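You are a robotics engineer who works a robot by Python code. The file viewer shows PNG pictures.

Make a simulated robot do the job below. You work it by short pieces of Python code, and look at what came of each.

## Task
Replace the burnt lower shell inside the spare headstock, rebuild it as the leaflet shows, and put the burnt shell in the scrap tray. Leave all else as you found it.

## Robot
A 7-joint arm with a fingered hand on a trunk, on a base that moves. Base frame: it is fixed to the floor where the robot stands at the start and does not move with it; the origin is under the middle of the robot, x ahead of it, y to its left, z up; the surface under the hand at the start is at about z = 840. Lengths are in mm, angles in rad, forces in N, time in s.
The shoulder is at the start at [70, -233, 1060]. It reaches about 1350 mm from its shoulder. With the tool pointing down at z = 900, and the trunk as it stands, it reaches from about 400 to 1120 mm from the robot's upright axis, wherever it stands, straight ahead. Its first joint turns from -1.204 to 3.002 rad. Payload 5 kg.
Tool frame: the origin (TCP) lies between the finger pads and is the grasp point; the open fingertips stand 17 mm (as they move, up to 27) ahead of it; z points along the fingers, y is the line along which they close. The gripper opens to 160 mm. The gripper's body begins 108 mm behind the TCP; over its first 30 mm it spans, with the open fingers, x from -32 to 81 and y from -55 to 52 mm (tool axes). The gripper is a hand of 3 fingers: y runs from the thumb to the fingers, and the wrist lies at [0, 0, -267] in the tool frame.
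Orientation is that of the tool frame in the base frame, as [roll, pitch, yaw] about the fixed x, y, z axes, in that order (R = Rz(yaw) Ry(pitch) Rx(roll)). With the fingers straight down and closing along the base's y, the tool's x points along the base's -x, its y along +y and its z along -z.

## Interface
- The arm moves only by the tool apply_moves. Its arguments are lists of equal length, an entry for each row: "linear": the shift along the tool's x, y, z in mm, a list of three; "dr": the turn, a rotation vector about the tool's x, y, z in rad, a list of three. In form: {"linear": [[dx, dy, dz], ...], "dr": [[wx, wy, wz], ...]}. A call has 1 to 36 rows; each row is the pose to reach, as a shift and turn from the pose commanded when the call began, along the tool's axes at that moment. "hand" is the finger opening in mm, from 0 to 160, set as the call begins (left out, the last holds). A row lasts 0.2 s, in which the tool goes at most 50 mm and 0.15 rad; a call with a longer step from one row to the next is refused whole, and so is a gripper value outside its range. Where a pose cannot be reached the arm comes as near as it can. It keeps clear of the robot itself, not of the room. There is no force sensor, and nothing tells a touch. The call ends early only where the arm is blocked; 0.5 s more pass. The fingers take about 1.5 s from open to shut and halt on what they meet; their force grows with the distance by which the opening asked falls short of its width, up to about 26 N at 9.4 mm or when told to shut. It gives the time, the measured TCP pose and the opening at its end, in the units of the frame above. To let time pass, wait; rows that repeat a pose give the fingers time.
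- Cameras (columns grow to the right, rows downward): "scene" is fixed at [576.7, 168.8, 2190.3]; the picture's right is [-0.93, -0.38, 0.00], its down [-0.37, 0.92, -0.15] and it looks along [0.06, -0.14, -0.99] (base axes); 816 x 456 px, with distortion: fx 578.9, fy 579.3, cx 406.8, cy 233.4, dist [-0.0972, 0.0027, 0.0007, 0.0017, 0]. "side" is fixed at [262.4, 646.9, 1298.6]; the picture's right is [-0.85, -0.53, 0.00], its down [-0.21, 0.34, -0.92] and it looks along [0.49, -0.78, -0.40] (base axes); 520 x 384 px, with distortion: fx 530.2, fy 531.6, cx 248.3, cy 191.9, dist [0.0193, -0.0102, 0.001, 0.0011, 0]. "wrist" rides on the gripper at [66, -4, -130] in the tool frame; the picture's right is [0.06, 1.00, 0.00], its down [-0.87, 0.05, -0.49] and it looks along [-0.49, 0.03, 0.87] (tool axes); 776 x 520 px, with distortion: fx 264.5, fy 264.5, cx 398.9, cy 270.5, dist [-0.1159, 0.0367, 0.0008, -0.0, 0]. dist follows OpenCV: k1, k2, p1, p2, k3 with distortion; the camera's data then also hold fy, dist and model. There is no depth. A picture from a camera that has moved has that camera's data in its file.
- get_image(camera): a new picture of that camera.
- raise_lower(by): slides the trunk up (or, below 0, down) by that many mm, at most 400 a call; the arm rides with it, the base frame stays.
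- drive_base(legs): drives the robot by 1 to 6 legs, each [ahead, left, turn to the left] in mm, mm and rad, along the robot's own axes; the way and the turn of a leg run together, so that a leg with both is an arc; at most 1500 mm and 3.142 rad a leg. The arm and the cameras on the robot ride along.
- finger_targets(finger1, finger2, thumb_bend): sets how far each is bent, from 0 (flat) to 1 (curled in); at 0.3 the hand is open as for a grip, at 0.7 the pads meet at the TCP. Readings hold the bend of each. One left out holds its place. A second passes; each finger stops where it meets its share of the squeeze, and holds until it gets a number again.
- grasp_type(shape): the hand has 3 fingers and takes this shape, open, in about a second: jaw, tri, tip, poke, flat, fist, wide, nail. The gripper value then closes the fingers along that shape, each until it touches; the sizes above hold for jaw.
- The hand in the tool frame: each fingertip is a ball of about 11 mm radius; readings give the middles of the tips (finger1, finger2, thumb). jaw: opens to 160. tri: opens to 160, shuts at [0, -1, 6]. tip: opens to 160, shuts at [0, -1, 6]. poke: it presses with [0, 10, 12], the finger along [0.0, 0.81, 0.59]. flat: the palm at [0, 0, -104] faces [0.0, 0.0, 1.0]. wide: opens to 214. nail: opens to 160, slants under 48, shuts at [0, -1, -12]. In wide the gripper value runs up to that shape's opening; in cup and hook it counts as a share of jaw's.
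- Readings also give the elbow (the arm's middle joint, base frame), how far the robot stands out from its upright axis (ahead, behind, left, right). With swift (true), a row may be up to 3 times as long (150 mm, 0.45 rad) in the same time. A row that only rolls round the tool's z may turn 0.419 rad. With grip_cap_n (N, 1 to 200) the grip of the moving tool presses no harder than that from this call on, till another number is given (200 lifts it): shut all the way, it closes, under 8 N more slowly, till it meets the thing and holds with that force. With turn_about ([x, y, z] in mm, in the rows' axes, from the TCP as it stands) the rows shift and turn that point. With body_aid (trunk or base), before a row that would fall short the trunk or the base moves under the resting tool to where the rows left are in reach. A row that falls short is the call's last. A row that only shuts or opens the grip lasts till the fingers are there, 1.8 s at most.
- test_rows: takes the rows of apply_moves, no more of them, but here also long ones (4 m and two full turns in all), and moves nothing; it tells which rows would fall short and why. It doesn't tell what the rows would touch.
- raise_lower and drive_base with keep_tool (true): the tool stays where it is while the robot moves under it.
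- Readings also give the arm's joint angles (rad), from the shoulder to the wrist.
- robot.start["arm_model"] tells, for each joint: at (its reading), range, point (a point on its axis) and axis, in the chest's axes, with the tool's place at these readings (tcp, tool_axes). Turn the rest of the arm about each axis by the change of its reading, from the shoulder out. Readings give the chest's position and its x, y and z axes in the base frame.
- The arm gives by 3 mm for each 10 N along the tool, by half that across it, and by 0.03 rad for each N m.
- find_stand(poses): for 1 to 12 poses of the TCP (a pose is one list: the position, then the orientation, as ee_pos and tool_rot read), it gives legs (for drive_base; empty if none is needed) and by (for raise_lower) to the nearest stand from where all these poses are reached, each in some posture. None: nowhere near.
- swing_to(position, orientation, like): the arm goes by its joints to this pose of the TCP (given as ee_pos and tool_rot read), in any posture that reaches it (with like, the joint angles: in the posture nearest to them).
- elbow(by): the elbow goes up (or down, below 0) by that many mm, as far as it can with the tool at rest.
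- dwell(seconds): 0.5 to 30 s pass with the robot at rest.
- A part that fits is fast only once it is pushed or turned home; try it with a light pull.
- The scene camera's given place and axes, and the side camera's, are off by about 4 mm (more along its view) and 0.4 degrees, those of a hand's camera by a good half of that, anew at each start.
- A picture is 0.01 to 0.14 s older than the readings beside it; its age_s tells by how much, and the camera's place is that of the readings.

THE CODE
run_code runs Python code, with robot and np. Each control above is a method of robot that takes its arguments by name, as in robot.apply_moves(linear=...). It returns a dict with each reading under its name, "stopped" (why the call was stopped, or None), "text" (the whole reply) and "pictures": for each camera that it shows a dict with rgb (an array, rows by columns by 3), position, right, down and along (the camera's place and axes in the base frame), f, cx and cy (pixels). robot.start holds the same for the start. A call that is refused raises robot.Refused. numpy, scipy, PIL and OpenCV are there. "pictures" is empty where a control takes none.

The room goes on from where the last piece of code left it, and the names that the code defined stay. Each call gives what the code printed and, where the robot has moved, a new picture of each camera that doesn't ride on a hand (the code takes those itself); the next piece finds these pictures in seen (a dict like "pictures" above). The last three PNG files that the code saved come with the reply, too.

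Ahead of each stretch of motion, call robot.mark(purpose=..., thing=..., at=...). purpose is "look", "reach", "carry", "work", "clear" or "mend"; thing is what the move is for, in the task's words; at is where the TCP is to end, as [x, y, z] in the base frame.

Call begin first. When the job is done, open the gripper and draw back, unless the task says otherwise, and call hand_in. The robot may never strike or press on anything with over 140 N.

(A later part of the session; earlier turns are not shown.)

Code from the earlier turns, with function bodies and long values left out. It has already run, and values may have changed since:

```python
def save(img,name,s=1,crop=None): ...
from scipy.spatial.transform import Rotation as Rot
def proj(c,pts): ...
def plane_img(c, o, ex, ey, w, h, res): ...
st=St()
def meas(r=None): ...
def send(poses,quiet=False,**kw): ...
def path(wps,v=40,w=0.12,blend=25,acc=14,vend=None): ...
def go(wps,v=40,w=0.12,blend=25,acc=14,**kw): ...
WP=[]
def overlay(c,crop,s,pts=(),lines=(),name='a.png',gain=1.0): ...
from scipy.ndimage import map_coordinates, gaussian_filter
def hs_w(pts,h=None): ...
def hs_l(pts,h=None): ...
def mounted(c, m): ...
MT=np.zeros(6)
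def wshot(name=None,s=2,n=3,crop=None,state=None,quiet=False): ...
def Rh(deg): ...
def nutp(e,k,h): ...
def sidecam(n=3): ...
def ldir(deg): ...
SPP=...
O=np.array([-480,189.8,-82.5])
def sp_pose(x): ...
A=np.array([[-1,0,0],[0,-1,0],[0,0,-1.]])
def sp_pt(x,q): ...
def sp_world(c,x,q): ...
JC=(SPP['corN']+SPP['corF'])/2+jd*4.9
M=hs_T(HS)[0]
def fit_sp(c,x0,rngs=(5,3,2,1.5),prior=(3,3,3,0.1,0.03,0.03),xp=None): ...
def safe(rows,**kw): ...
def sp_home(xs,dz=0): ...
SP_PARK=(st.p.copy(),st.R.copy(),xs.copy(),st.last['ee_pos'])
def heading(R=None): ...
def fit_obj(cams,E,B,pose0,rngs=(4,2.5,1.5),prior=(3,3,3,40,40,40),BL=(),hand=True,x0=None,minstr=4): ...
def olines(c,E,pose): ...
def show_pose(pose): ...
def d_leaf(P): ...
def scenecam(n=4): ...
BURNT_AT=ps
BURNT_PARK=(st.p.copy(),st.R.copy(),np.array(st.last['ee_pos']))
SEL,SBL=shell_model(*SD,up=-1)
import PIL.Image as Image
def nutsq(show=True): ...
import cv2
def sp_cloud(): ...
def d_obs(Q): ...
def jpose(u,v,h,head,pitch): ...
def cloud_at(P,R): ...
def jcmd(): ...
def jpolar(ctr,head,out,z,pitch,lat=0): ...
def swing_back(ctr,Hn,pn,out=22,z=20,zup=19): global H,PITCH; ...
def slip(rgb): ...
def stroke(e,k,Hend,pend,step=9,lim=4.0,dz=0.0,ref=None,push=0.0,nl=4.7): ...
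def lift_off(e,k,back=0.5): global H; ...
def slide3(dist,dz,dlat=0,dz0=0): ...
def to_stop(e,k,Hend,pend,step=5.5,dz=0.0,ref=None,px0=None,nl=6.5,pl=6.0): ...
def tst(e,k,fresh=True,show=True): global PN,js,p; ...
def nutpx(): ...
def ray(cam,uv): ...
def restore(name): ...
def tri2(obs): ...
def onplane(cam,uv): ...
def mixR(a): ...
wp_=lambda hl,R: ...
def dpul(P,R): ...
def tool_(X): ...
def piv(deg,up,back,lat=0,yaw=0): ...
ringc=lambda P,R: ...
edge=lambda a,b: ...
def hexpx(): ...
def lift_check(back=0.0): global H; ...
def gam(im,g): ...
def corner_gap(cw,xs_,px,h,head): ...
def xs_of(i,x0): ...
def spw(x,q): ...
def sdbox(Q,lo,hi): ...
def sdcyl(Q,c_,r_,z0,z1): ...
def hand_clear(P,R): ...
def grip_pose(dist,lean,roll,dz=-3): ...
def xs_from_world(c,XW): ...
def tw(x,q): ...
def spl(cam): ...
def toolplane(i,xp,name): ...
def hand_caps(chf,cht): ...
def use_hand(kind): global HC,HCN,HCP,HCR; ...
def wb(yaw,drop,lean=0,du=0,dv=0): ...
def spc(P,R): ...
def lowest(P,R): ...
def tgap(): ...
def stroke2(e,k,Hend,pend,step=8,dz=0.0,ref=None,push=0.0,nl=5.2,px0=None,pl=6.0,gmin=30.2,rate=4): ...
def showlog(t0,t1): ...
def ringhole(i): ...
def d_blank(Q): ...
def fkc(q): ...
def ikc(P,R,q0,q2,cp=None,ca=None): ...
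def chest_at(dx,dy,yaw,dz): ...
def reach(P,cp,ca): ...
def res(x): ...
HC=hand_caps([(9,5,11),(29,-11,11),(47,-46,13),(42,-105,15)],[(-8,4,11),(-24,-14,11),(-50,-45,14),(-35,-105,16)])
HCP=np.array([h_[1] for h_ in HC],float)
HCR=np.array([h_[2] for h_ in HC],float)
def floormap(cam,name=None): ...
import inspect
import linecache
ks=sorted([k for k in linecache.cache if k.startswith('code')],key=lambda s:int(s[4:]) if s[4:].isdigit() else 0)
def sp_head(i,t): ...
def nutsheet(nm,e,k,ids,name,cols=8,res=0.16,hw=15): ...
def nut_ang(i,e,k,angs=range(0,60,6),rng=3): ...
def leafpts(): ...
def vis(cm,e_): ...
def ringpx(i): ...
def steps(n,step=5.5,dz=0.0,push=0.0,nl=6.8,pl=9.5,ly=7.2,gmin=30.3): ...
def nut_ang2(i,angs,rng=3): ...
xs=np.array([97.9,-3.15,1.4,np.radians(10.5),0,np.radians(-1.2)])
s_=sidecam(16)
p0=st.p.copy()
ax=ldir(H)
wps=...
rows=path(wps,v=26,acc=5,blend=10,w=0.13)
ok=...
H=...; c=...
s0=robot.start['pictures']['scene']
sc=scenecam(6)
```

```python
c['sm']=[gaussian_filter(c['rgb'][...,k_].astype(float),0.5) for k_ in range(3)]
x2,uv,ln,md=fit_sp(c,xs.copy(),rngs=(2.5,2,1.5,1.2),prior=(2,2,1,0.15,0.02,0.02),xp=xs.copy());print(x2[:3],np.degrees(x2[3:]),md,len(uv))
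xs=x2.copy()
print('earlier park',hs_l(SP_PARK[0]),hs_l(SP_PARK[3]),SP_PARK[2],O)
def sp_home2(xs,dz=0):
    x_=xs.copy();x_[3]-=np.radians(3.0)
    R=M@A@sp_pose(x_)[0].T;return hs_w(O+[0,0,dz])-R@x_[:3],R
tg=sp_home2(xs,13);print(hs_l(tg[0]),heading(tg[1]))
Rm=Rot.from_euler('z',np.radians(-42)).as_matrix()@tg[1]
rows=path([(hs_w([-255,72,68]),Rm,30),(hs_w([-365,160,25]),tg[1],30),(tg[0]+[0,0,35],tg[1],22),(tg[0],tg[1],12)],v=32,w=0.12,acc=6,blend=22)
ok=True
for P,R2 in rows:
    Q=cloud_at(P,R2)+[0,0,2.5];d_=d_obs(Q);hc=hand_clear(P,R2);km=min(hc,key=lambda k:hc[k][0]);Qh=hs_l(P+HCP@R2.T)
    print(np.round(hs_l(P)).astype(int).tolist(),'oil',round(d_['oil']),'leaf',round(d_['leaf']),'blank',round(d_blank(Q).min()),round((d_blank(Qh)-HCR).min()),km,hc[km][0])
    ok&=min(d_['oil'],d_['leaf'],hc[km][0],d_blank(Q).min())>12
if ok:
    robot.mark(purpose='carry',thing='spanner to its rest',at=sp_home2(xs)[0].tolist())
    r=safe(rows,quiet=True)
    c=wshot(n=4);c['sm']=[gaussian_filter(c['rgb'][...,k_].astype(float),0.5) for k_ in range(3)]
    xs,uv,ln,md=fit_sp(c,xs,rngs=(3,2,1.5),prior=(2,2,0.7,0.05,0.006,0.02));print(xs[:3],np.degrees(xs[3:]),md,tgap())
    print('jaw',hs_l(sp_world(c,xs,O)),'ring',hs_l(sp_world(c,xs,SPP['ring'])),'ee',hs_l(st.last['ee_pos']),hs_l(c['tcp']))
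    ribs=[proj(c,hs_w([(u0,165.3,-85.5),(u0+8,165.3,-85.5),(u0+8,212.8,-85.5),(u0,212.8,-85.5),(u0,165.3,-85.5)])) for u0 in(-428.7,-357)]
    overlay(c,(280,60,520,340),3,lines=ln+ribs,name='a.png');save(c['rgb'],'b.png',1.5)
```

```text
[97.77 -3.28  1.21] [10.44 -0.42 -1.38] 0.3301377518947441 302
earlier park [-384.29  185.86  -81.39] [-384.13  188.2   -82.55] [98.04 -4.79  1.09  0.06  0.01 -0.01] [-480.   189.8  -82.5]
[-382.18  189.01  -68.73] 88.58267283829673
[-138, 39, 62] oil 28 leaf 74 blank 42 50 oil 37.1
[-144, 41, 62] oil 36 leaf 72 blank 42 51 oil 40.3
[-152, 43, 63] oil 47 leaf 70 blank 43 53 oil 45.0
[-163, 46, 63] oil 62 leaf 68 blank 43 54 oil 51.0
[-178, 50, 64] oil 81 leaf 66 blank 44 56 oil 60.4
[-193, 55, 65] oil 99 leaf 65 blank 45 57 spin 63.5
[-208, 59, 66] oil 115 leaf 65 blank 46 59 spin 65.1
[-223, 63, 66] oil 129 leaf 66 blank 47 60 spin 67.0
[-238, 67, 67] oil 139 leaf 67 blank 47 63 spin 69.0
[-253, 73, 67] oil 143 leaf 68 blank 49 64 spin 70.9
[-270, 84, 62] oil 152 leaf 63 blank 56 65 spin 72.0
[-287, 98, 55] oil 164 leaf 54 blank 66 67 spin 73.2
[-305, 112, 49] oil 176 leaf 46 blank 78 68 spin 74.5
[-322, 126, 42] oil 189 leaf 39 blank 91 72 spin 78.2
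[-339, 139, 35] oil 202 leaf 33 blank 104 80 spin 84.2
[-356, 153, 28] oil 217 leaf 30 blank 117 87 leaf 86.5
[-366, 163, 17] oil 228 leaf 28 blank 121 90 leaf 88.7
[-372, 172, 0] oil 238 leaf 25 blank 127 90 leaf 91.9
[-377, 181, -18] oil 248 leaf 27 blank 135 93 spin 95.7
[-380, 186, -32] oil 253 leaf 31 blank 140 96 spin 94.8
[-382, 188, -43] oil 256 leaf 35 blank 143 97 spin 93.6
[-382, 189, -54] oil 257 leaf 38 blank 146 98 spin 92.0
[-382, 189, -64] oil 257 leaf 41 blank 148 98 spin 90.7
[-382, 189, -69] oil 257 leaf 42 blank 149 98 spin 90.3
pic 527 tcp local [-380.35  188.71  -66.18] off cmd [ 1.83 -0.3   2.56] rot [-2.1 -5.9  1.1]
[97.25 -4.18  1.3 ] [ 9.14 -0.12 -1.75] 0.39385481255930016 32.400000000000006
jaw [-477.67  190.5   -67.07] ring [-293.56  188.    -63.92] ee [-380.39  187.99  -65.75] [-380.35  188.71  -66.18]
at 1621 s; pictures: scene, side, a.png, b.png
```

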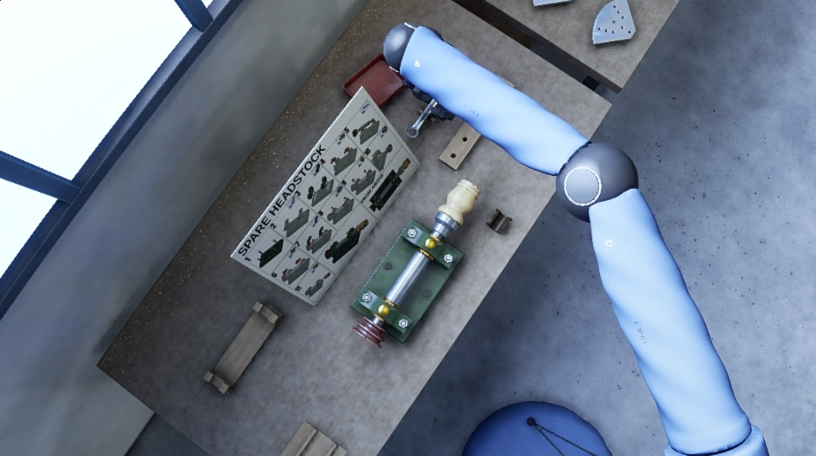

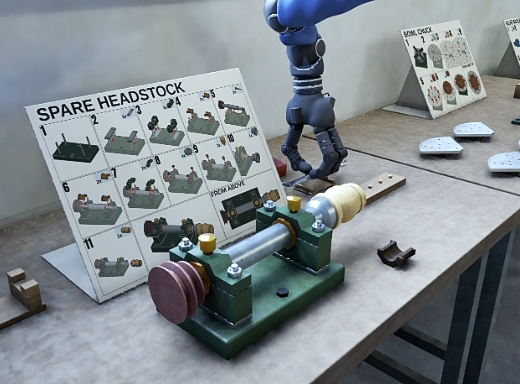

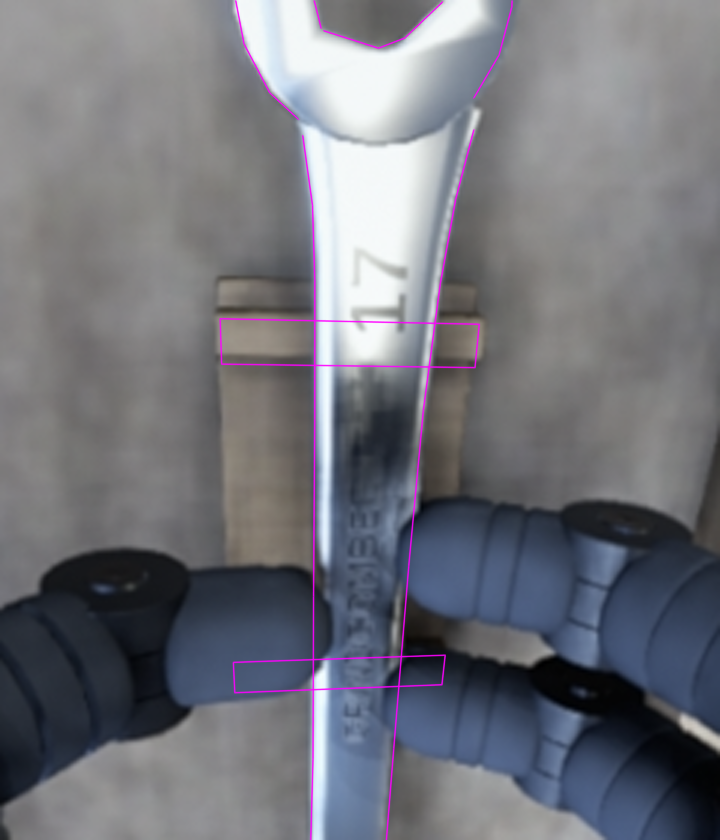

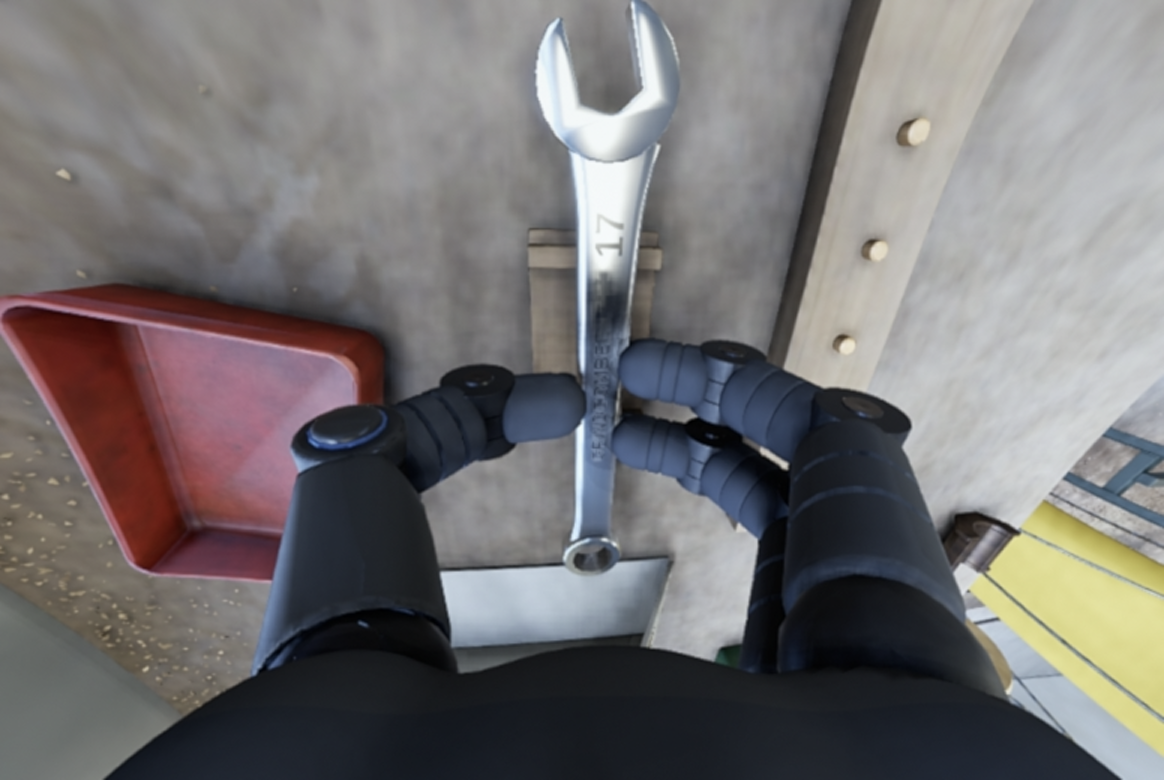

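```python
P=st.p+M@np.array([-3.0,-0.3,-16.0])
robot.mark(purpose='carry',thing='spanner onto its rest',at=P.tolist())
go([(P+[0,0,5],st.R,7),(P,st.R,3.5)],v=7,acc=3,blend=3,quiet=True)
c=wshot(n=3);c['sm']=[gaussian_filter(c['rgb'][...,k_].astype(float),0.5) for k_ in range(3)]
x_,uv,ln,md=fit_sp(c,xs,rngs=(3,2,1.5),prior=(2,2,0.7,0.05,0.006,0.02));print(x_[:3],np.degrees(x_[3:]),md,tgap())
print('jaw',hs_l(sp_world(c,x_,O)),'ring',hs_l(sp_world(c,x_,SPP['ring'])),'ee',hs_l(st.last['ee_pos']),hs_l(c['tcp']))
zj=hs_l(sp_world(c,x_,O))[2]
if zj<-80.8:
    robot.mark(purpose='clear',thing='spanner',at=(st.p+[0,0,45]).tolist())
    r=send([(st.p,st.R)]*2,hand=32,quiet=True);print(r['opening'],r['fingertips'])
    c=wshot(n=3)
save(np.concatenate([WP[i]['rgb'][0:400,320:490] for i in (-3,-2,-1)],1),'a.png',2.4)
```

```text
pic 528 tcp local [-384.02  188.42  -81.04] off cmd [ 1.16 -0.29  3.69] rot [-3.  -5.3  1. ]
[97.28 -4.18  1.16] [ 9.34 -0.13 -1.74] 0.3573348090587145 32.400000000000006
jaw [-481.38  190.22  -81.69] ring [-297.26  187.75  -78.71] ee [-384.48  186.12  -80.45] [-384.02  188.42  -81.04]
30.6 [[14.4, 26.8, -11.8], [-14.6, 26.9, -10.7], [-0.3, -27.5, -12.1]]
pic 529 tcp local [-384.28  189.53  -81.03] off cmd [0.9  0.82 3.7 ] rot [-3.  -3.3  1. ]
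at 1624 s; pictures: scene, side, a.png
```

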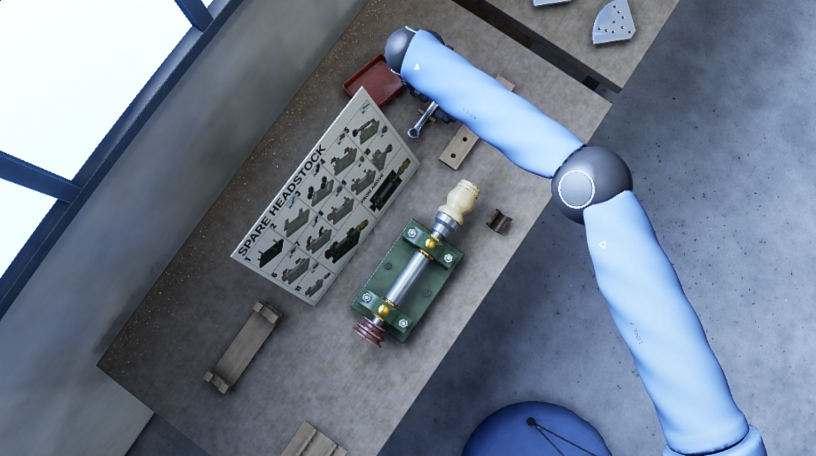

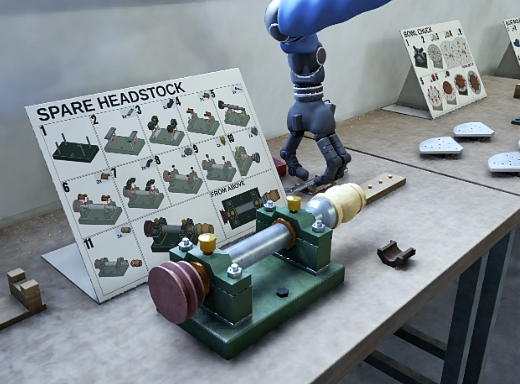

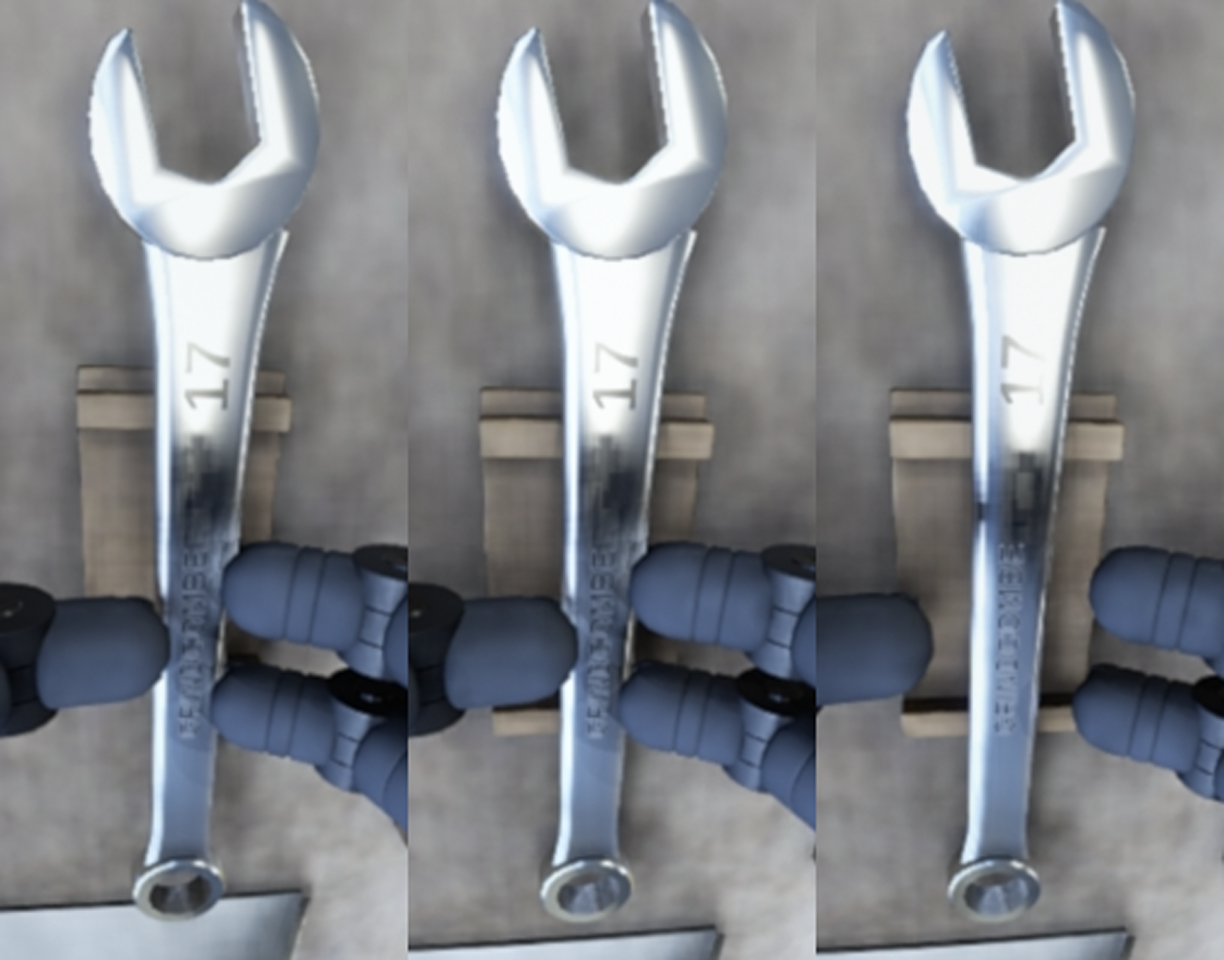

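```python
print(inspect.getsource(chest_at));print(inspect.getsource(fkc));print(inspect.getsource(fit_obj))
print(BURNT_AT,BURNT_PARK)
print(np.round(st.last['joint angles'],2),hs_l(st.last['elbow']),st.last['chest position'])
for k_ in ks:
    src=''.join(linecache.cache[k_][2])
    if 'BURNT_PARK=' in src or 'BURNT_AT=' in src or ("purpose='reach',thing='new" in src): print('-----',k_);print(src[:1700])
```

```text
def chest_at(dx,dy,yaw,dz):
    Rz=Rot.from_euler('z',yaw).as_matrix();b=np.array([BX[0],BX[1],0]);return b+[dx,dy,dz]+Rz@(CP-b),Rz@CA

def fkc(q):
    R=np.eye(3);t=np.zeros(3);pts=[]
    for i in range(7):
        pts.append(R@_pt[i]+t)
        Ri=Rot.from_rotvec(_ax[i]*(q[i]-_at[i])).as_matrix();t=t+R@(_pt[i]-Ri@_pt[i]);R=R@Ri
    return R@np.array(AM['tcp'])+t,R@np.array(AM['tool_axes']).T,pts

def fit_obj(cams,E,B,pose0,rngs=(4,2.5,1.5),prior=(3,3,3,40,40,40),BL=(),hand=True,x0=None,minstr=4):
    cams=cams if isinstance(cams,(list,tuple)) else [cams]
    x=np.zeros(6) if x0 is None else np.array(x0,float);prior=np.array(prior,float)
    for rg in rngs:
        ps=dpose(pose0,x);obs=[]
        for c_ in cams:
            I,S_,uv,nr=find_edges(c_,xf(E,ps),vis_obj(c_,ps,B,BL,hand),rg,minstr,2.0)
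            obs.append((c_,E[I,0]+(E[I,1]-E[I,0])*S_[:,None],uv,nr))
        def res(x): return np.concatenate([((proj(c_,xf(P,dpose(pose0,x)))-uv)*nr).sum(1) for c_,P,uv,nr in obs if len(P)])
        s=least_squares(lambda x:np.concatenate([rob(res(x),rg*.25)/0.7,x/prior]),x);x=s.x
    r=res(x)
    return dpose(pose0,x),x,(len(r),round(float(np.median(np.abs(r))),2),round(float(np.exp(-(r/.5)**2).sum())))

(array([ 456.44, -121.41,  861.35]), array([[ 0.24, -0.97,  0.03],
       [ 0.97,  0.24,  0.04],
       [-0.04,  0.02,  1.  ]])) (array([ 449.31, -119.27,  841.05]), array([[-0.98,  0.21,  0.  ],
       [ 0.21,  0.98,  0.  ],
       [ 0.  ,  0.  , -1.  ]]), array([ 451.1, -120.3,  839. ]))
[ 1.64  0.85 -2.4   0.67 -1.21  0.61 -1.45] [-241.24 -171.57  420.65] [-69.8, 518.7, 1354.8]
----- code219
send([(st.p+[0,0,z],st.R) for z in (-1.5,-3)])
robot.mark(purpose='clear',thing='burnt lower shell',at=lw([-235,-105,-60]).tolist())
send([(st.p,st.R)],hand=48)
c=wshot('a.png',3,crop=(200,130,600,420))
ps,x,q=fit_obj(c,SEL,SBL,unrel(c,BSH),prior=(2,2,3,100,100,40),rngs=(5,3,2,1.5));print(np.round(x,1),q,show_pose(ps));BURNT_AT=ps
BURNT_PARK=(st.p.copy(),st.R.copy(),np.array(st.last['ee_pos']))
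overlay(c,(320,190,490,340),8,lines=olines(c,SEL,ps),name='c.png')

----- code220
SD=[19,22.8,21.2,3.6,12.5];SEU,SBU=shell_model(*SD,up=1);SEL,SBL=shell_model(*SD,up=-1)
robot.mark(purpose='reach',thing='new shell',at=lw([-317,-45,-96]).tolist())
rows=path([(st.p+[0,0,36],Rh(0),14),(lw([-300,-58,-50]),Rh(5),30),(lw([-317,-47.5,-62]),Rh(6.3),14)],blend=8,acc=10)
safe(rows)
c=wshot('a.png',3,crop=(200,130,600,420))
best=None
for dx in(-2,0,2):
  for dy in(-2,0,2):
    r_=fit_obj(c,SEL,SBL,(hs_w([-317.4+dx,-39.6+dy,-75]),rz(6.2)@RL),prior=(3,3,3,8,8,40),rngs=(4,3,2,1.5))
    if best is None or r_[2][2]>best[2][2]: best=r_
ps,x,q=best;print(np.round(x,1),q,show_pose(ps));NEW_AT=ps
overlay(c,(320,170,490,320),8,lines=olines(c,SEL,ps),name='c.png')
at 1624 s; pictures: none, as the robot has not moved
```

```python
Pb=BURNT_PARK[0];print(hs_l(Pb),hs_l(BURNT_AT[0]),hs_l(BURNT_PARK[2]))
hov=hs_w([-236.5,-106.0,-58]);Rg=Rh(-1)
Rl=Rot.from_matrix(st.R).as_matrix()
rows=path([(st.p+[0,0,16],st.R,12),(st.p+[0,0,48],st.R,22),(hs_w([-352,50,-12]),Rh(48),34),(hs_w([-305,-82,-18]),Rh(12),34),(hov+[0,0,22],Rg,24),(hov,Rg,12)],v=36,w=0.12,acc=7,blend=18)
use_hand('nail');ok=True
for P,R2 in rows:
    hc=hand_clear(P,R2);hc.pop('spin');km=min(hc,key=lambda k:hc[k][0]);Qh=hs_l(P+HCP@R2.T);db=(d_blank(Qh)-HCR).min()
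    print(np.round(hs_l(P)).astype(int).tolist(),round(heading(R2)),'blank',round(db),km,hc[km][0],end=' | ');ok&=min(db,hc[km][0])>14
if ok:
    robot.mark(purpose='reach',thing='burnt lower shell',at=hs_w([-236.5,-105.5,-95]).tolist())
    r=safe(rows,hand=48,quiet=True);print(r['stopped'],r['opening'])
    c=wshot('a.png',3,crop=(200,100,600,400))
    best=None
    for dx in(-2,0,2):
      for dy in(-2,0,2):
        r_=fit_obj(c,SEL,SBL,(BURNT_AT[0]+M@np.array([dx,dy,0]),BURNT_AT[1]),prior=(3,3,3,8,8,40),rngs=(4,3,2,1.5))
        if best is None or r_[2][2]>best[2][2]: best=r_
    ps,x,q=best;print(np.round(x,1),q,show_pose(ps))
    overlay(c,(320,150,490,310),6,lines=olines(c,SEL,ps),name='c.png')
```

```text
[-235. -107.  -94.] [-235.56  -99.58  -73.7 ] [-235.62 -105.03  -96.05]
[-385, 189, -79] 89 blank 101 leaf 104.2 | [-385, 189, -67] 89 blank 101 leaf 104.4 | [-385, 189, -52] 89 blank 101 leaf 104.8 | [-384, 183, -38] 87 blank 98 leaf 104.7 | [-380, 166, -33] 82 blank 89 leaf 104.4 | [-375, 144, -29] 76 blank 76 leaf 103.5 | [-369, 122, -25] 69 blank 64 leaf 106.3 | [-364, 100, -21] 62 blank 53 leaf 112.4 | [-358, 77, -17] 56 blank 42 leaf 121.5 | [-353, 55, -13] 49 blank 31 leaf 132.6 | [-345, 31, -13] 43 blank 19 leaf 144.0 | [-336, 6, -14] 36 blank 10 leaf 156.4 | [-328, -18, -15] 29 blank 7 Cblk 147.5 | [-319, -42, -16] 23 blank 6 Cblk 139.0 | [-311, -66, -17] 16 blank 16 Cblk 130.4 | [-300, -82, -19] 11 blank 28 Cblk 120.1 | [-280, -91, -24] 7 blank 34 Cblk 101.3 | [-259, -98, -30] 3 blank 40 Cblk 81.3 | [-244, -103, -36] 0 blank 44 Cblk 67.1 | [-238, -105, -43] -1 blank 45 Cblk 60.6 | [-236, -106, -53] -1 blank 44 Cblk 58.6 | [-236, -106, -58] -1 blank 44 Cblk 58.6 |
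at 1624 s; pictures: none, as the robot has not moved
```

```python
rows=path([(st.p+[0,0,16],st.R,12),(st.p+[0,0,48],st.R,22),(hs_w([-368,30,-8]),Rh(55),34),(hs_w([-325,-98,-16]),Rh(16),34),(hov+[0,0,22],Rg,24),(hov,Rg,12)],v=36,w=0.12,acc=7,blend=18)
ok=True
for P,R2 in rows:
    hc=hand_clear(P,R2);hc.pop('spin');km=min(hc,key=lambda k:hc[k][0]);Qh=hs_l(P+HCP@R2.T);db=(d_blank(Qh)-HCR).min()
    print(round(db),end=' ');ok&=min(db,hc[km][0])>18
if ok:
    robot.mark(purpose='reach',thing='burnt lower shell',at=hs_w([-236.5,-105.5,-95]).tolist())
    r=safe(rows,hand=48,quiet=True);print(r['stopped'],r['opening'])
    c=wshot('a.png',3,crop=(200,100,600,400))
    best=None
    for dx in(-2,0,2):
      for dy in(-2,0,2):
        r_=fit_obj(c,SEL,SBL,(BURNT_AT[0]+M@np.array([dx,dy,0]),BURNT_AT[1]),prior=(3,3,3,8,8,40),rngs=(4,3,2,1.5))
        if best is None or r_[2][2]>best[2][2]: best=r_
    ps,x,q=best;print(np.round(x,1),q,show_pose(ps))
    overlay(c,(320,150,490,310),6,lines=olines(c,SEL,ps),name='c.png')
```

```text
101 101 101 98 90 80 70 61 51 39 28 25 27 33 43 46 46 46 46 45 44 44 None 48.5
pic 530 tcp local [-238.23 -106.35  -55.18] off cmd [-1.73 -0.35  2.82] rot [-3.3  1.1  5.7]
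[ 0.3 -1.6  1.2  1.4 -8.4  8.7] (246, 0.28, 145) (array([-237.27,  -97.97,  -72.52]), array([ 1.44,  1.89, -1.2 ]))
at 1629 s; pictures: scene, side, a.png, c.png
```

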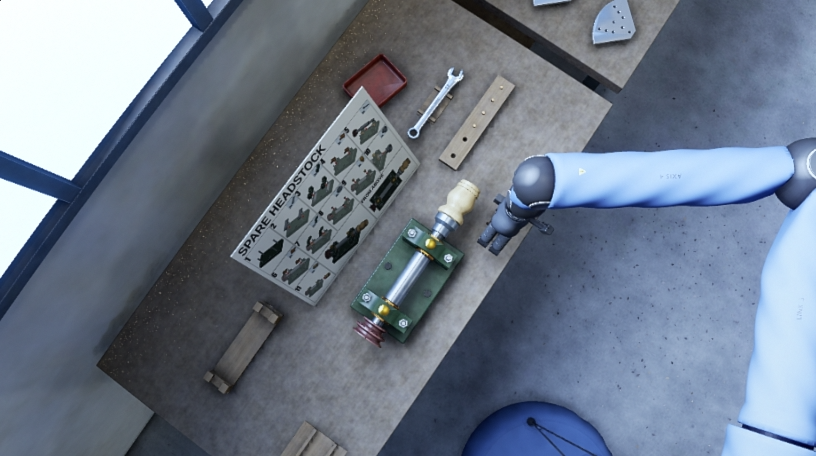

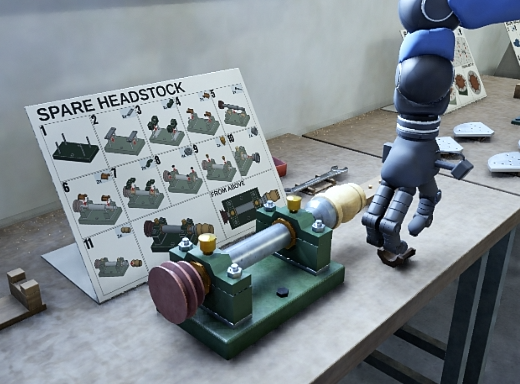

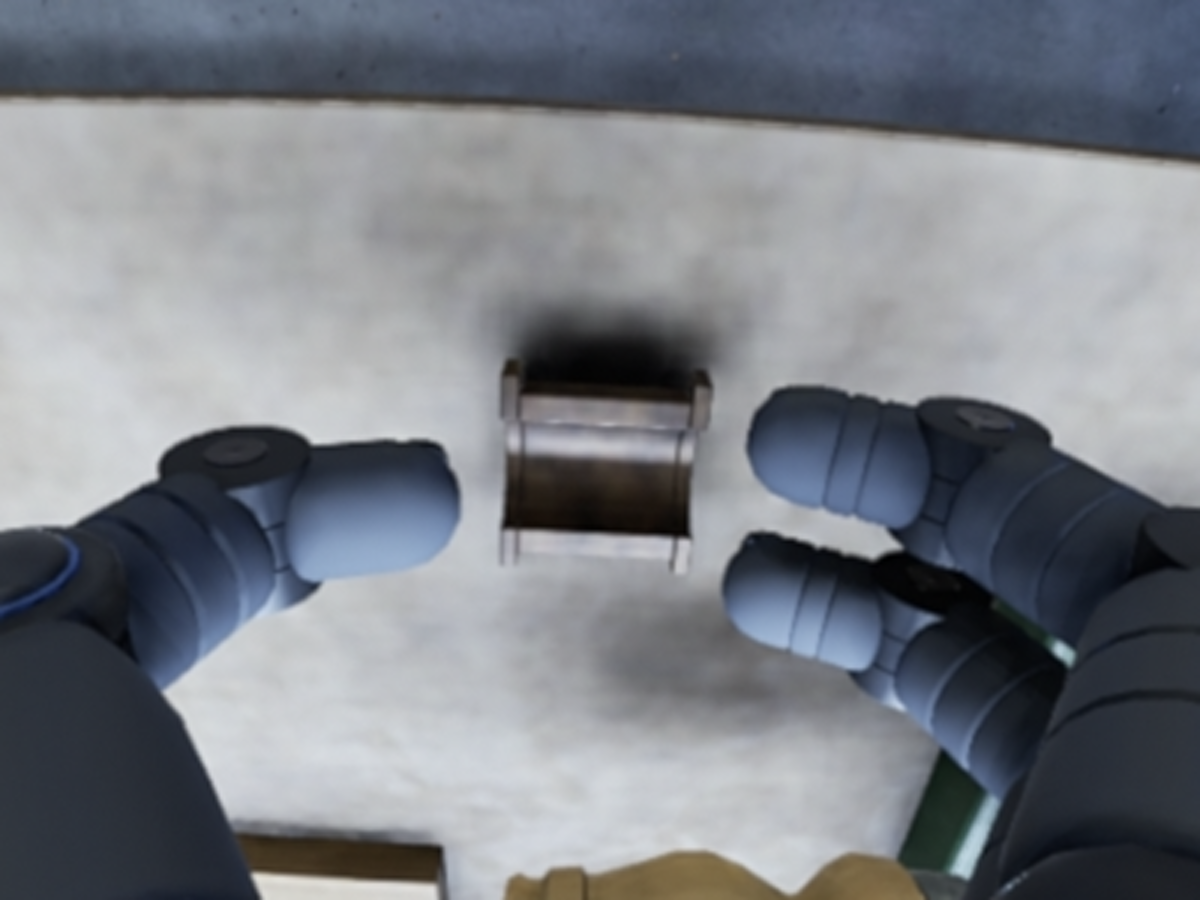

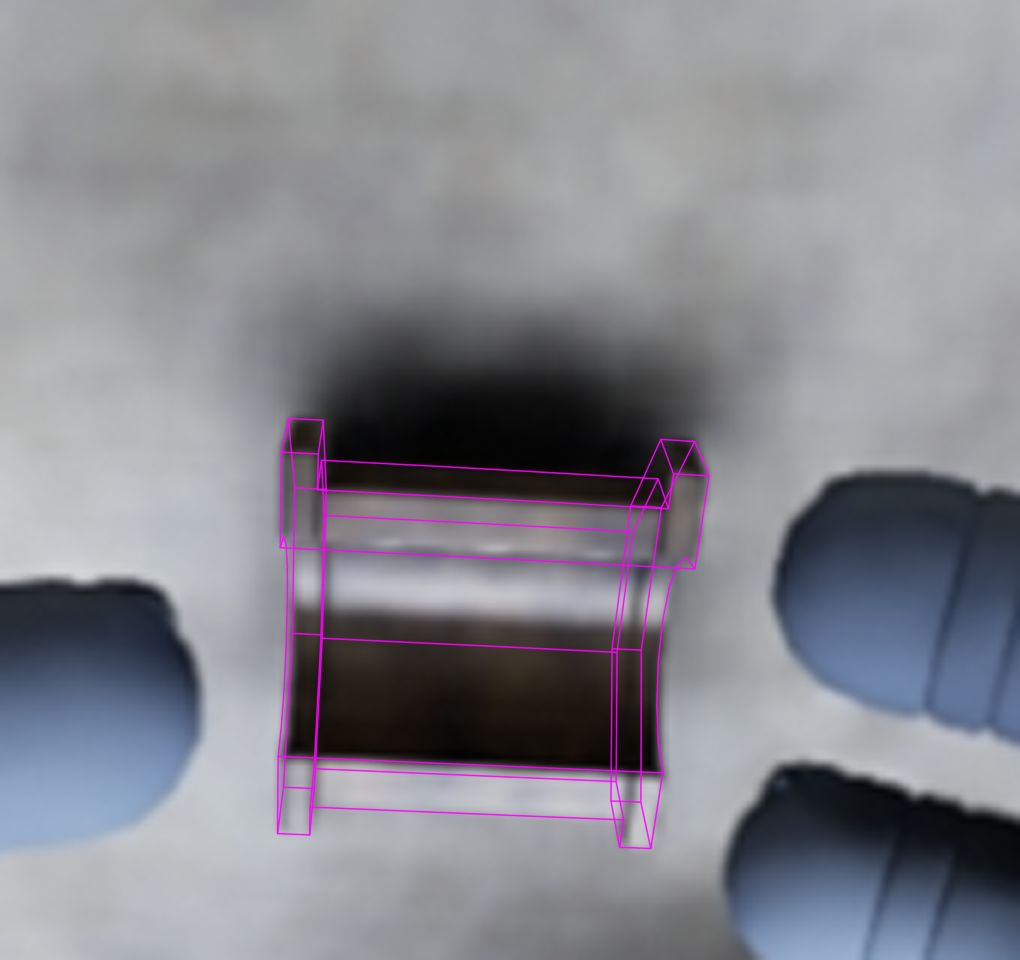

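```python
print(st.last['fingertips'])
Pg=hs_w([-235.5,-103.1,-96.6]);Rg=Rh(-1.3)
robot.mark(purpose='reach',thing='burnt lower shell',at=Pg.tolist())
go([(Pg+[0,0,24],Rg,9),(Pg+[0,0,7],Rg,8),(Pg,Rg,4)],v=9,acc=4,blend=3,quiet=True)
print(hs_l(st.last['ee_pos']))
r=send([(st.p,st.R)]*3,hand=0,grip_cap_n=8,quiet=True);print(r['opening'],r['fingertips'])
c=wshot(n=3)
ps1,x,q=fit_obj(c,SEL,SBL,ps,prior=(3,3,3,60,60,40),rngs=(5,3,2,1.5));print(np.round(x,1),q,show_pose(ps1))
if r['opening']>30:
    p0=st.p.copy()
    robot.mark(purpose='carry',thing='burnt lower shell to the scrap tray',at=(p0+[0,0,45]).tolist())
    r=send([(p0+[0,0,z_],st.R) for z_ in(1.5,5,12,22,33,41,45)],quiet=True);print(r['opening'],r['fingertips'])
    c2=wshot(n=3)
save(np.concatenate([WP[i]['rgb'][150:380,280:520] for i in (-2,-1)],1),'a.png',3)
```

```text
[[14.6, 35.3, -12.1], [-14.5, 35.2, -10.7], [0.2, -36.0, -13.4]]
[-234.41 -104.17  -94.05]
38.7 [[14.6, 29.6, -11.6], [-14.3, 30.2, -10.6], [-0.4, -30.4, -13.6]]
pic 531 tcp local [-234.32 -104.01  -93.26] off cmd [ 1.18 -0.91  3.34] rot [-3.6  2.4  0.9]
[ -1.1   2.3   2.4  46.5 -36.9   7.9] (218, 0.33, 117) (array([-238.21, -100.24,  -70.06]), array([ 4.09, -0.25, -0.82]))
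38.3 [[14.6, 29.6, -11.6], [-14.3, 30.2, -10.6], [-0.4, -30.4, -13.6]]
pic 532 tcp local [-234.98 -103.73  -48.65] off cmd [ 0.52 -0.63  2.95] rot [-2.9  0.6  1.1]
at 1634 s; pictures: scene, side, a.png
```

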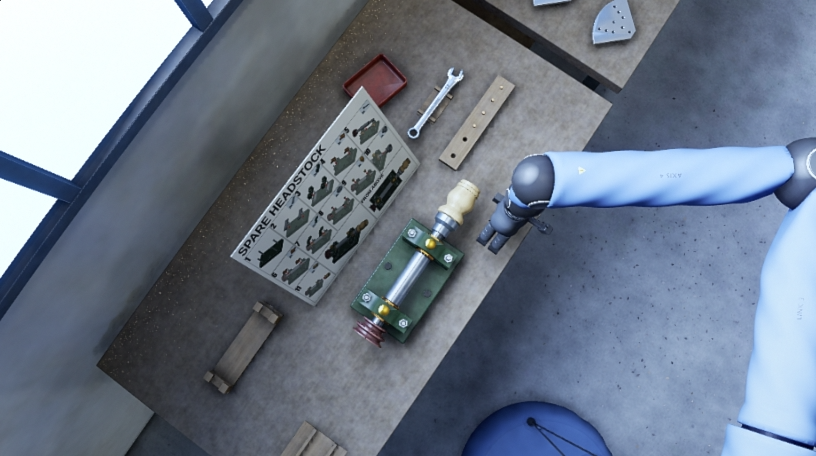

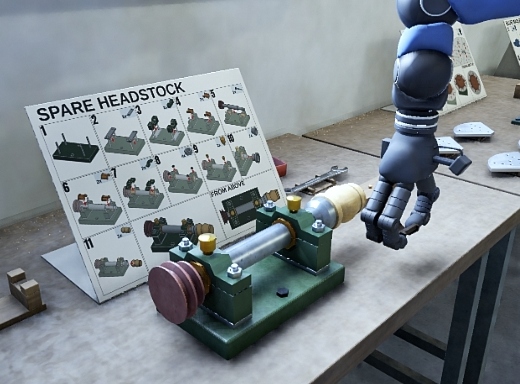

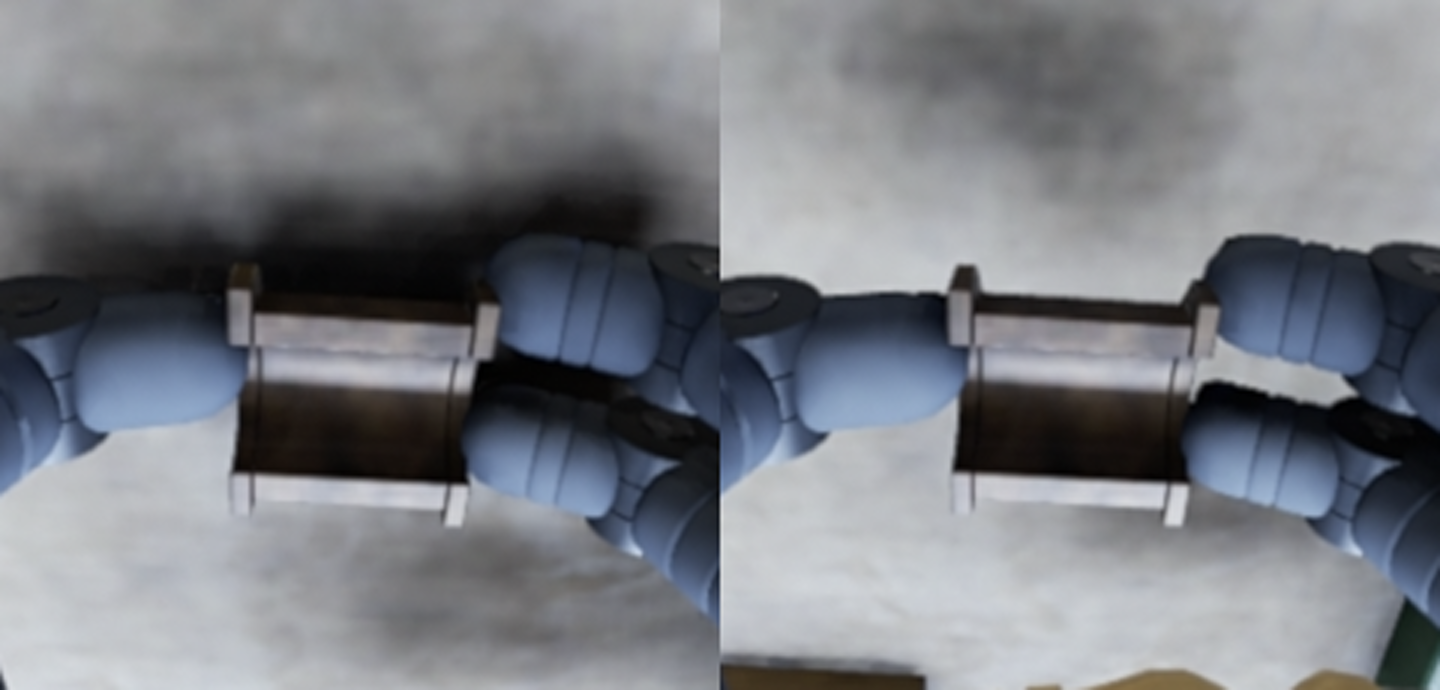

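```python
CP=np.array(st.last['chest position']);CA=np.array(st.last['chest axes']).T
Pt=hs_w([-340,339,-85]);q=np.array(st.last['joint angles'])
for dx,dy in((0,0),(-22,-173),(-28,-220),(-35,-275)):
    cp,ca=chest_at(dx,dy,0,0);q0=np.array([1.64,0.85,-2.4,0.67,-1.21,0.61,0.2]);q1,e_,el=ikc(Pt,Rh(-16),q0,-2.4,cp,ca)
    wr=hs_l(Pt+[0,0,267]);seg=np.linspace(wr,hs_l(el),40);print(dx,dy,np.round(q1,2),round(e_,1),np.round(hs_l(el)),'forearm axis to leaflet',round(d_leaf(seg).min()))
pe0,Re0=meas()
robot.mark(purpose='carry',thing='burnt lower shell to the scrap tray',at=(st.p+[-30,-240,0]).tolist())
r=robot.drive_base(legs=[[-30,-240,0]]);st.last=r;print(r['text'][:600])
CP2=np.array(r['chest position']);CA2=np.array(r['chest axes']).T;pe,Re=meas()
print(CP2-CP,np.degrees(Rot.from_matrix(CA2@CA.T).as_rotvec()),pe-pe0,np.degrees(Rot.from_matrix(Re@Re0.T).as_rotvec()))
```

```text
0 0 [ 1.42  0.58 -2.71  0.19 -0.72  1.06  0.76] 15.6 [-124. -122.  317.] forearm axis to leaflet 69
-22 -173 [ 1.55  0.54 -2.4   0.5  -1.07  0.7   0.65] 0.0 [-268.  -87.  387.] forearm axis to leaflet 90
-28 -220 [ 1.6   0.55 -2.4   0.65 -1.03  0.63  0.76] 0.0 [-319.  -83.  412.] forearm axis to leaflet 96
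-35 -275 [ 1.64  0.53 -2.4   0.76 -1.    0.59  0.87] 0.0 [-365.  -75.  429.] forearm axis to leaflet 100
t: 1636.6
ee_pos: [421.2, -352.2, 886.9]
tool_rot: [-3.137, 0.0, 2.905]
opening: 38.5
shape: nail
bend: [0.65, 0.65, 0.51]
fingertips: [[14.6, 29.6, -11.6], [-14.3, 30.2, -10.6], [-0.4, -30.4, -13.6]]
joint angles: [1.812, 1.499, -2.07, 1.951, -1.328, -0.087, 0.674]
elbow: [36.9, -499.5, 1361.8]
trunk travel left (down, up): [-749.0, 191.0]
robot x, y, heading: [-106.6, 294.7, -0.001]
stands out: [598.0, 280.0, 280.0, 881.0]
chest position: [-102.8, 284.7, 1358.3]
chest axes: [[1.0, -0.0021, -0.0026], [0.0021, 1.0, 0.0057], [0.0026, -0.0057, 1.0]]
[ -29.7 -233.7   -0.9] [-0.04  0.01  0.02] [ -30.9 -232.3    1.4] [-0.11  0.03  0.  ]
at 1637 s; pictures: scene, side
```

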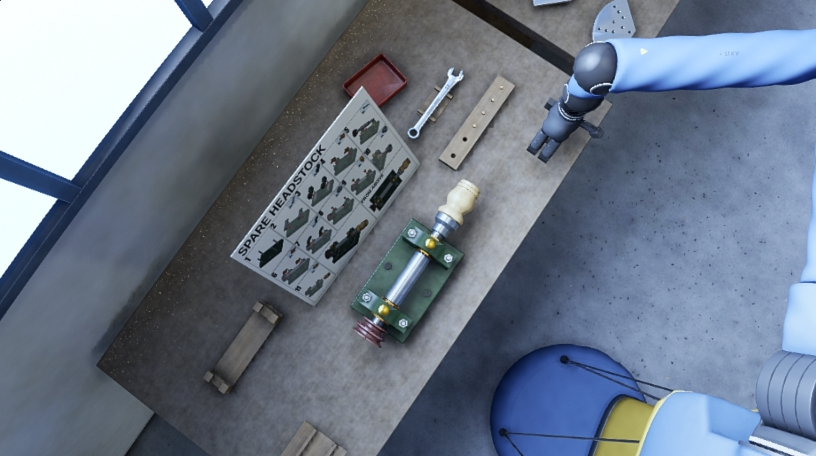

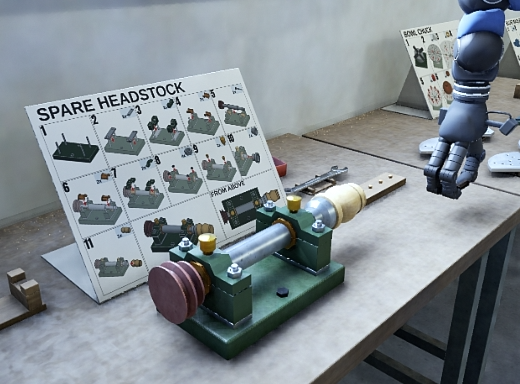

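```python
st.p=st.p+np.array([-30.3,-233.0,0]);print(hs_l(st.p),hs_l(meas()[0]))
sc=scenecam(8)
def tview(cam,z,res=0.3):
    im=plane_img(cam,hs_w([-240,430,z]),-M[:,0],-M[:,1],200,180,res).copy()
    for u in range(-440,-239,20): cv2.line(im,(int((-240-u)/res),0),(int((-240-u)/res),10),(0,255,0),1);cv2.putText(im,str(u),(int((-240-u)/res)-14,22),0,.35,(0,255,0),1)
    for v in range(250,431,20): cv2.line(im,(0,int((430-v)/res)),(10,int((430-v)/res)),(0,255,0),1);cv2.putText(im,str(v),(12,int((430-v)/res)+4),0,.35,(0,255,0),1)
    return im
Image.fromarray(np.hstack([tview(sc,-68),tview(mounted(WP[527],MT),-68)])).save('a.png')
Image.fromarray(np.hstack([tview(sc,-93),tview(mounted(WP[527],MT),-93)])).save('b.png')
print([(round(h_[1][0]),round(h_[1][1]),round(h_[1][2]),round(h_[2])) for h_ in HC][:40])
```

```text
[-469.57  -82.66  -51.6 ] [-468.54  -84.44  -48.15]
[(13, 24, -12, 11), (17, 24, -12, 11), (13, 29, -14, 11), (17, 29, -14, 11), (13, 33, -15, 11), (17, 33, -15, 11), (13, 38, -17, 11), (17, 38, -17, 11), (13, 42, -18, 11), (17, 42, -18, 11), (13, 47, -20, 11), (17, 47, -20, 11), (13, 47, -20, 11), (17, 47, -20, 11), (13, 51, -27, 11), (17, 51, -27, 11), (13, 55, -33, 12), (17, 55, -33, 12), (13, 60, -40, 12), (17, 60, -40, 12), (13, 64, -46, 13), (17, 64, -46, 13), (13, 68, -53, 13), (17, 68, -53, 13), (13, 68, -53, 13), (17, 68, -53, 13), (13, 63, -63, 13), (17, 63, -63, 13), (13, 58, -74, 14), (17, 58, -74, 14), (13, 52, -84, 14), (17, 52, -84, 14), (13, 47, -95, 15), (17, 47, -95, 15), (13, 42, -105, 15), (17, 42, -105, 15), (-17, 24, -12, 11), (-13, 24, -12, 11), (-17, 29, -14, 11), (-13, 29, -14, 11)]
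at 1637 s; pictures: a.png, b.png
```

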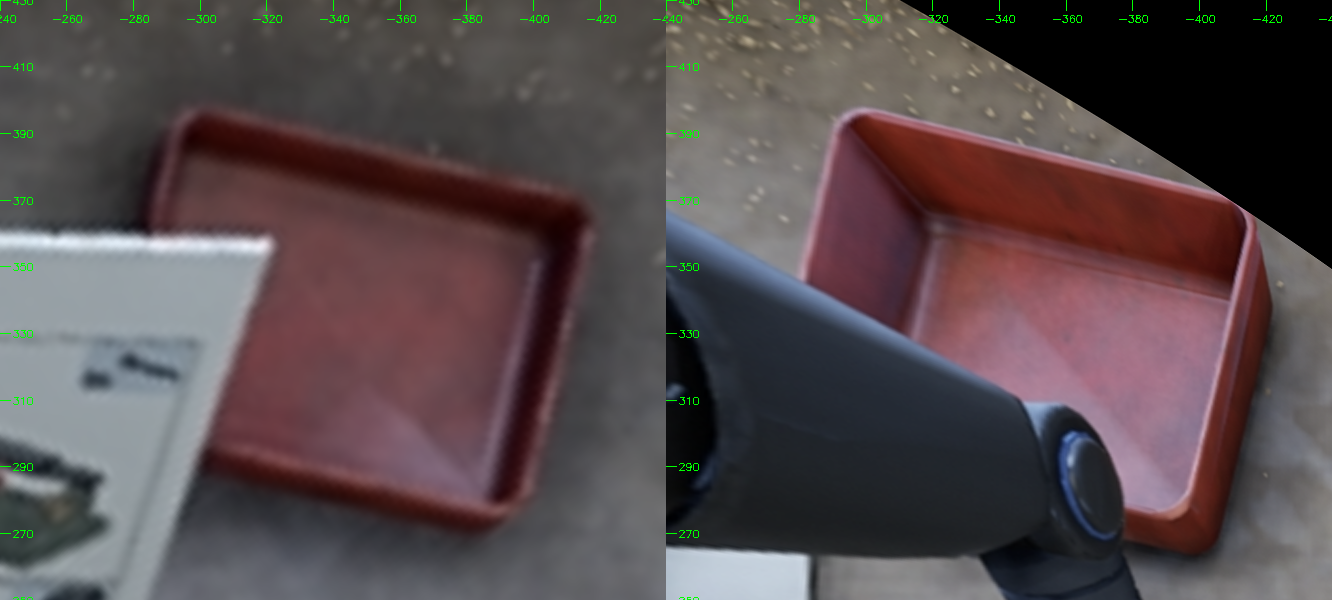

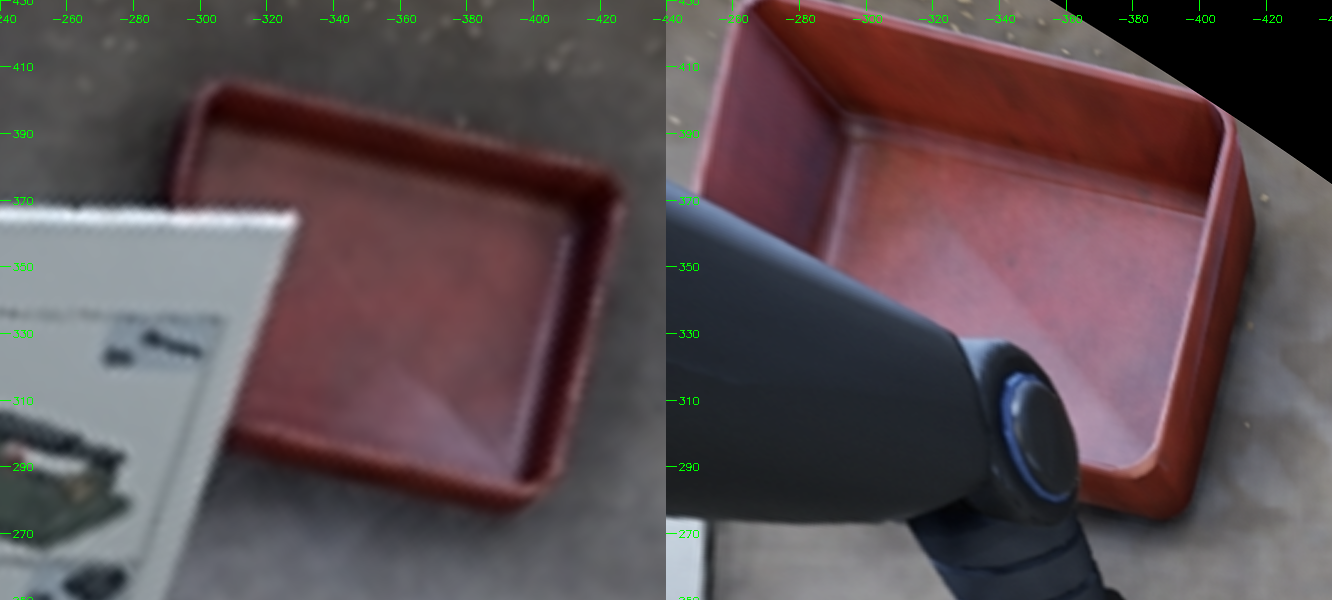

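```python
TC=np.array([-344,335.2]);TA=np.radians(13.2);ea=np.array([np.cos(TA),np.sin(TA)]);eb=np.array([-np.sin(TA),np.cos(TA)])
def tray_pts(TC,zr=-68,zf=-91.5):
    W=[]
    for s in np.linspace(0,1,9):
        a,b=61.5-4.5*s,46.5-4.5*s;z=zr+(zf-zr)*s
        for t in np.linspace(-1,1,61): W+=[[*(TC+ea*a*t+eb*b*g_),z] for g_ in(-1,1)]+[[*(TC+ea*a*g_+eb*b*t),z] for g_ in(-1,1)]
    for t in np.linspace(-1,1,61): W+=[[*(TC+ea*64.7*t+eb*49.7*g_),zr] for g_ in(-1,1)]+[[*(TC+ea*64.7*g_+eb*49.7*t),zr] for g_ in(-1,1)]
    return np.array(W)
from scipy.spatial import cKDTree
TT=cKDTree(tray_pts(TC))
def caps_open(e):
    Hc=hand_caps([(24+e,-12,11),(47+e,-20,11.5),(68+e*.8,-53,13),(42,-105,15)],[(-25-e,-13,11),(-48-e,-19,12),(-69-e*.8,-53,14),(-35,-105,16)])
    return np.array([h_[1] for h_ in Hc],float),np.array([h_[2] for h_ in Hc],float)
HS_=[caps_open(6),caps_open(11)]
def Rt(roll,hd=-13.2): return Rh(hd)@Rot.from_euler('x',np.radians(roll)).as_matrix()
def tray_clear(P,R):
    o=[]
    for Pp,Rr in HS_:
        Q=hs_l(P+Pp@R.T);o+=[(TT.query(Q)[0]-Rr).min(),(Q[:,2]-Rr+91.5).min()]
    return np.round(o,1)
for roll in(0,8,-8,-12,-15,-18):
    R=Rt(roll);best=None
    for a in np.arange(-20,30.1,2):
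        for z in np.arange(-91,-70,0.5):
            P=hs_w([*(TC+ea*a),z]);cl=tray_clear(P,R)
            if min(cl[0],cl[2])>=3 and min(cl[1],cl[3])>=1: 
                if best is None or z<best[0] or (z==best[0] and min(cl[0],cl[2])>min(best[2][0],best[2][2])): best=(z,a,cl)
                break
    print(roll,best,'shell low end over floor %.1f'%(best[0]+91-21*abs(np.sin(np.radians(roll)))),'top leans',np.round(-M.T@R[:,2],2))
```

```text
0 (np.float64(-72.5), np.float64(2.0), array([ 5.3, 20. ,  3.2, 20. ])) shell low end over floor 18.5 top leans [0. 0. 1.]
8 (np.float64(-75.5), np.float64(-14.0), array([ 4.5, 12.7,  3. , 12. ])) shell low end over floor 12.6 top leans [0.14 0.03 0.99]
-8 (np.float64(-74.5), np.float64(16.0), array([ 5.3, 14.6,  3.2, 13.9])) shell low end over floor 13.6 top leans [-0.14 -0.03  0.99]
-12 (np.float64(-75.0), np.float64(22.0), array([ 4.8, 11.8,  3.3, 10.7])) shell low end over floor 11.6 top leans [-0.2  -0.05  0.98]
-15 (np.float64(-74.5), np.float64(28.0), array([3.9, 9.4, 3.4, 8.1])) shell low end over floor 11.1 top leans [-0.25 -0.06  0.97]
-18 (np.float64(-73.5), np.float64(30.0), array([5.6, 7.4, 3. , 5.8])) shell low end over floor 11.0 top leans [-0.3  -0.07  0.95]
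at 1637 s; pictures: none, as the robot has not moved
```

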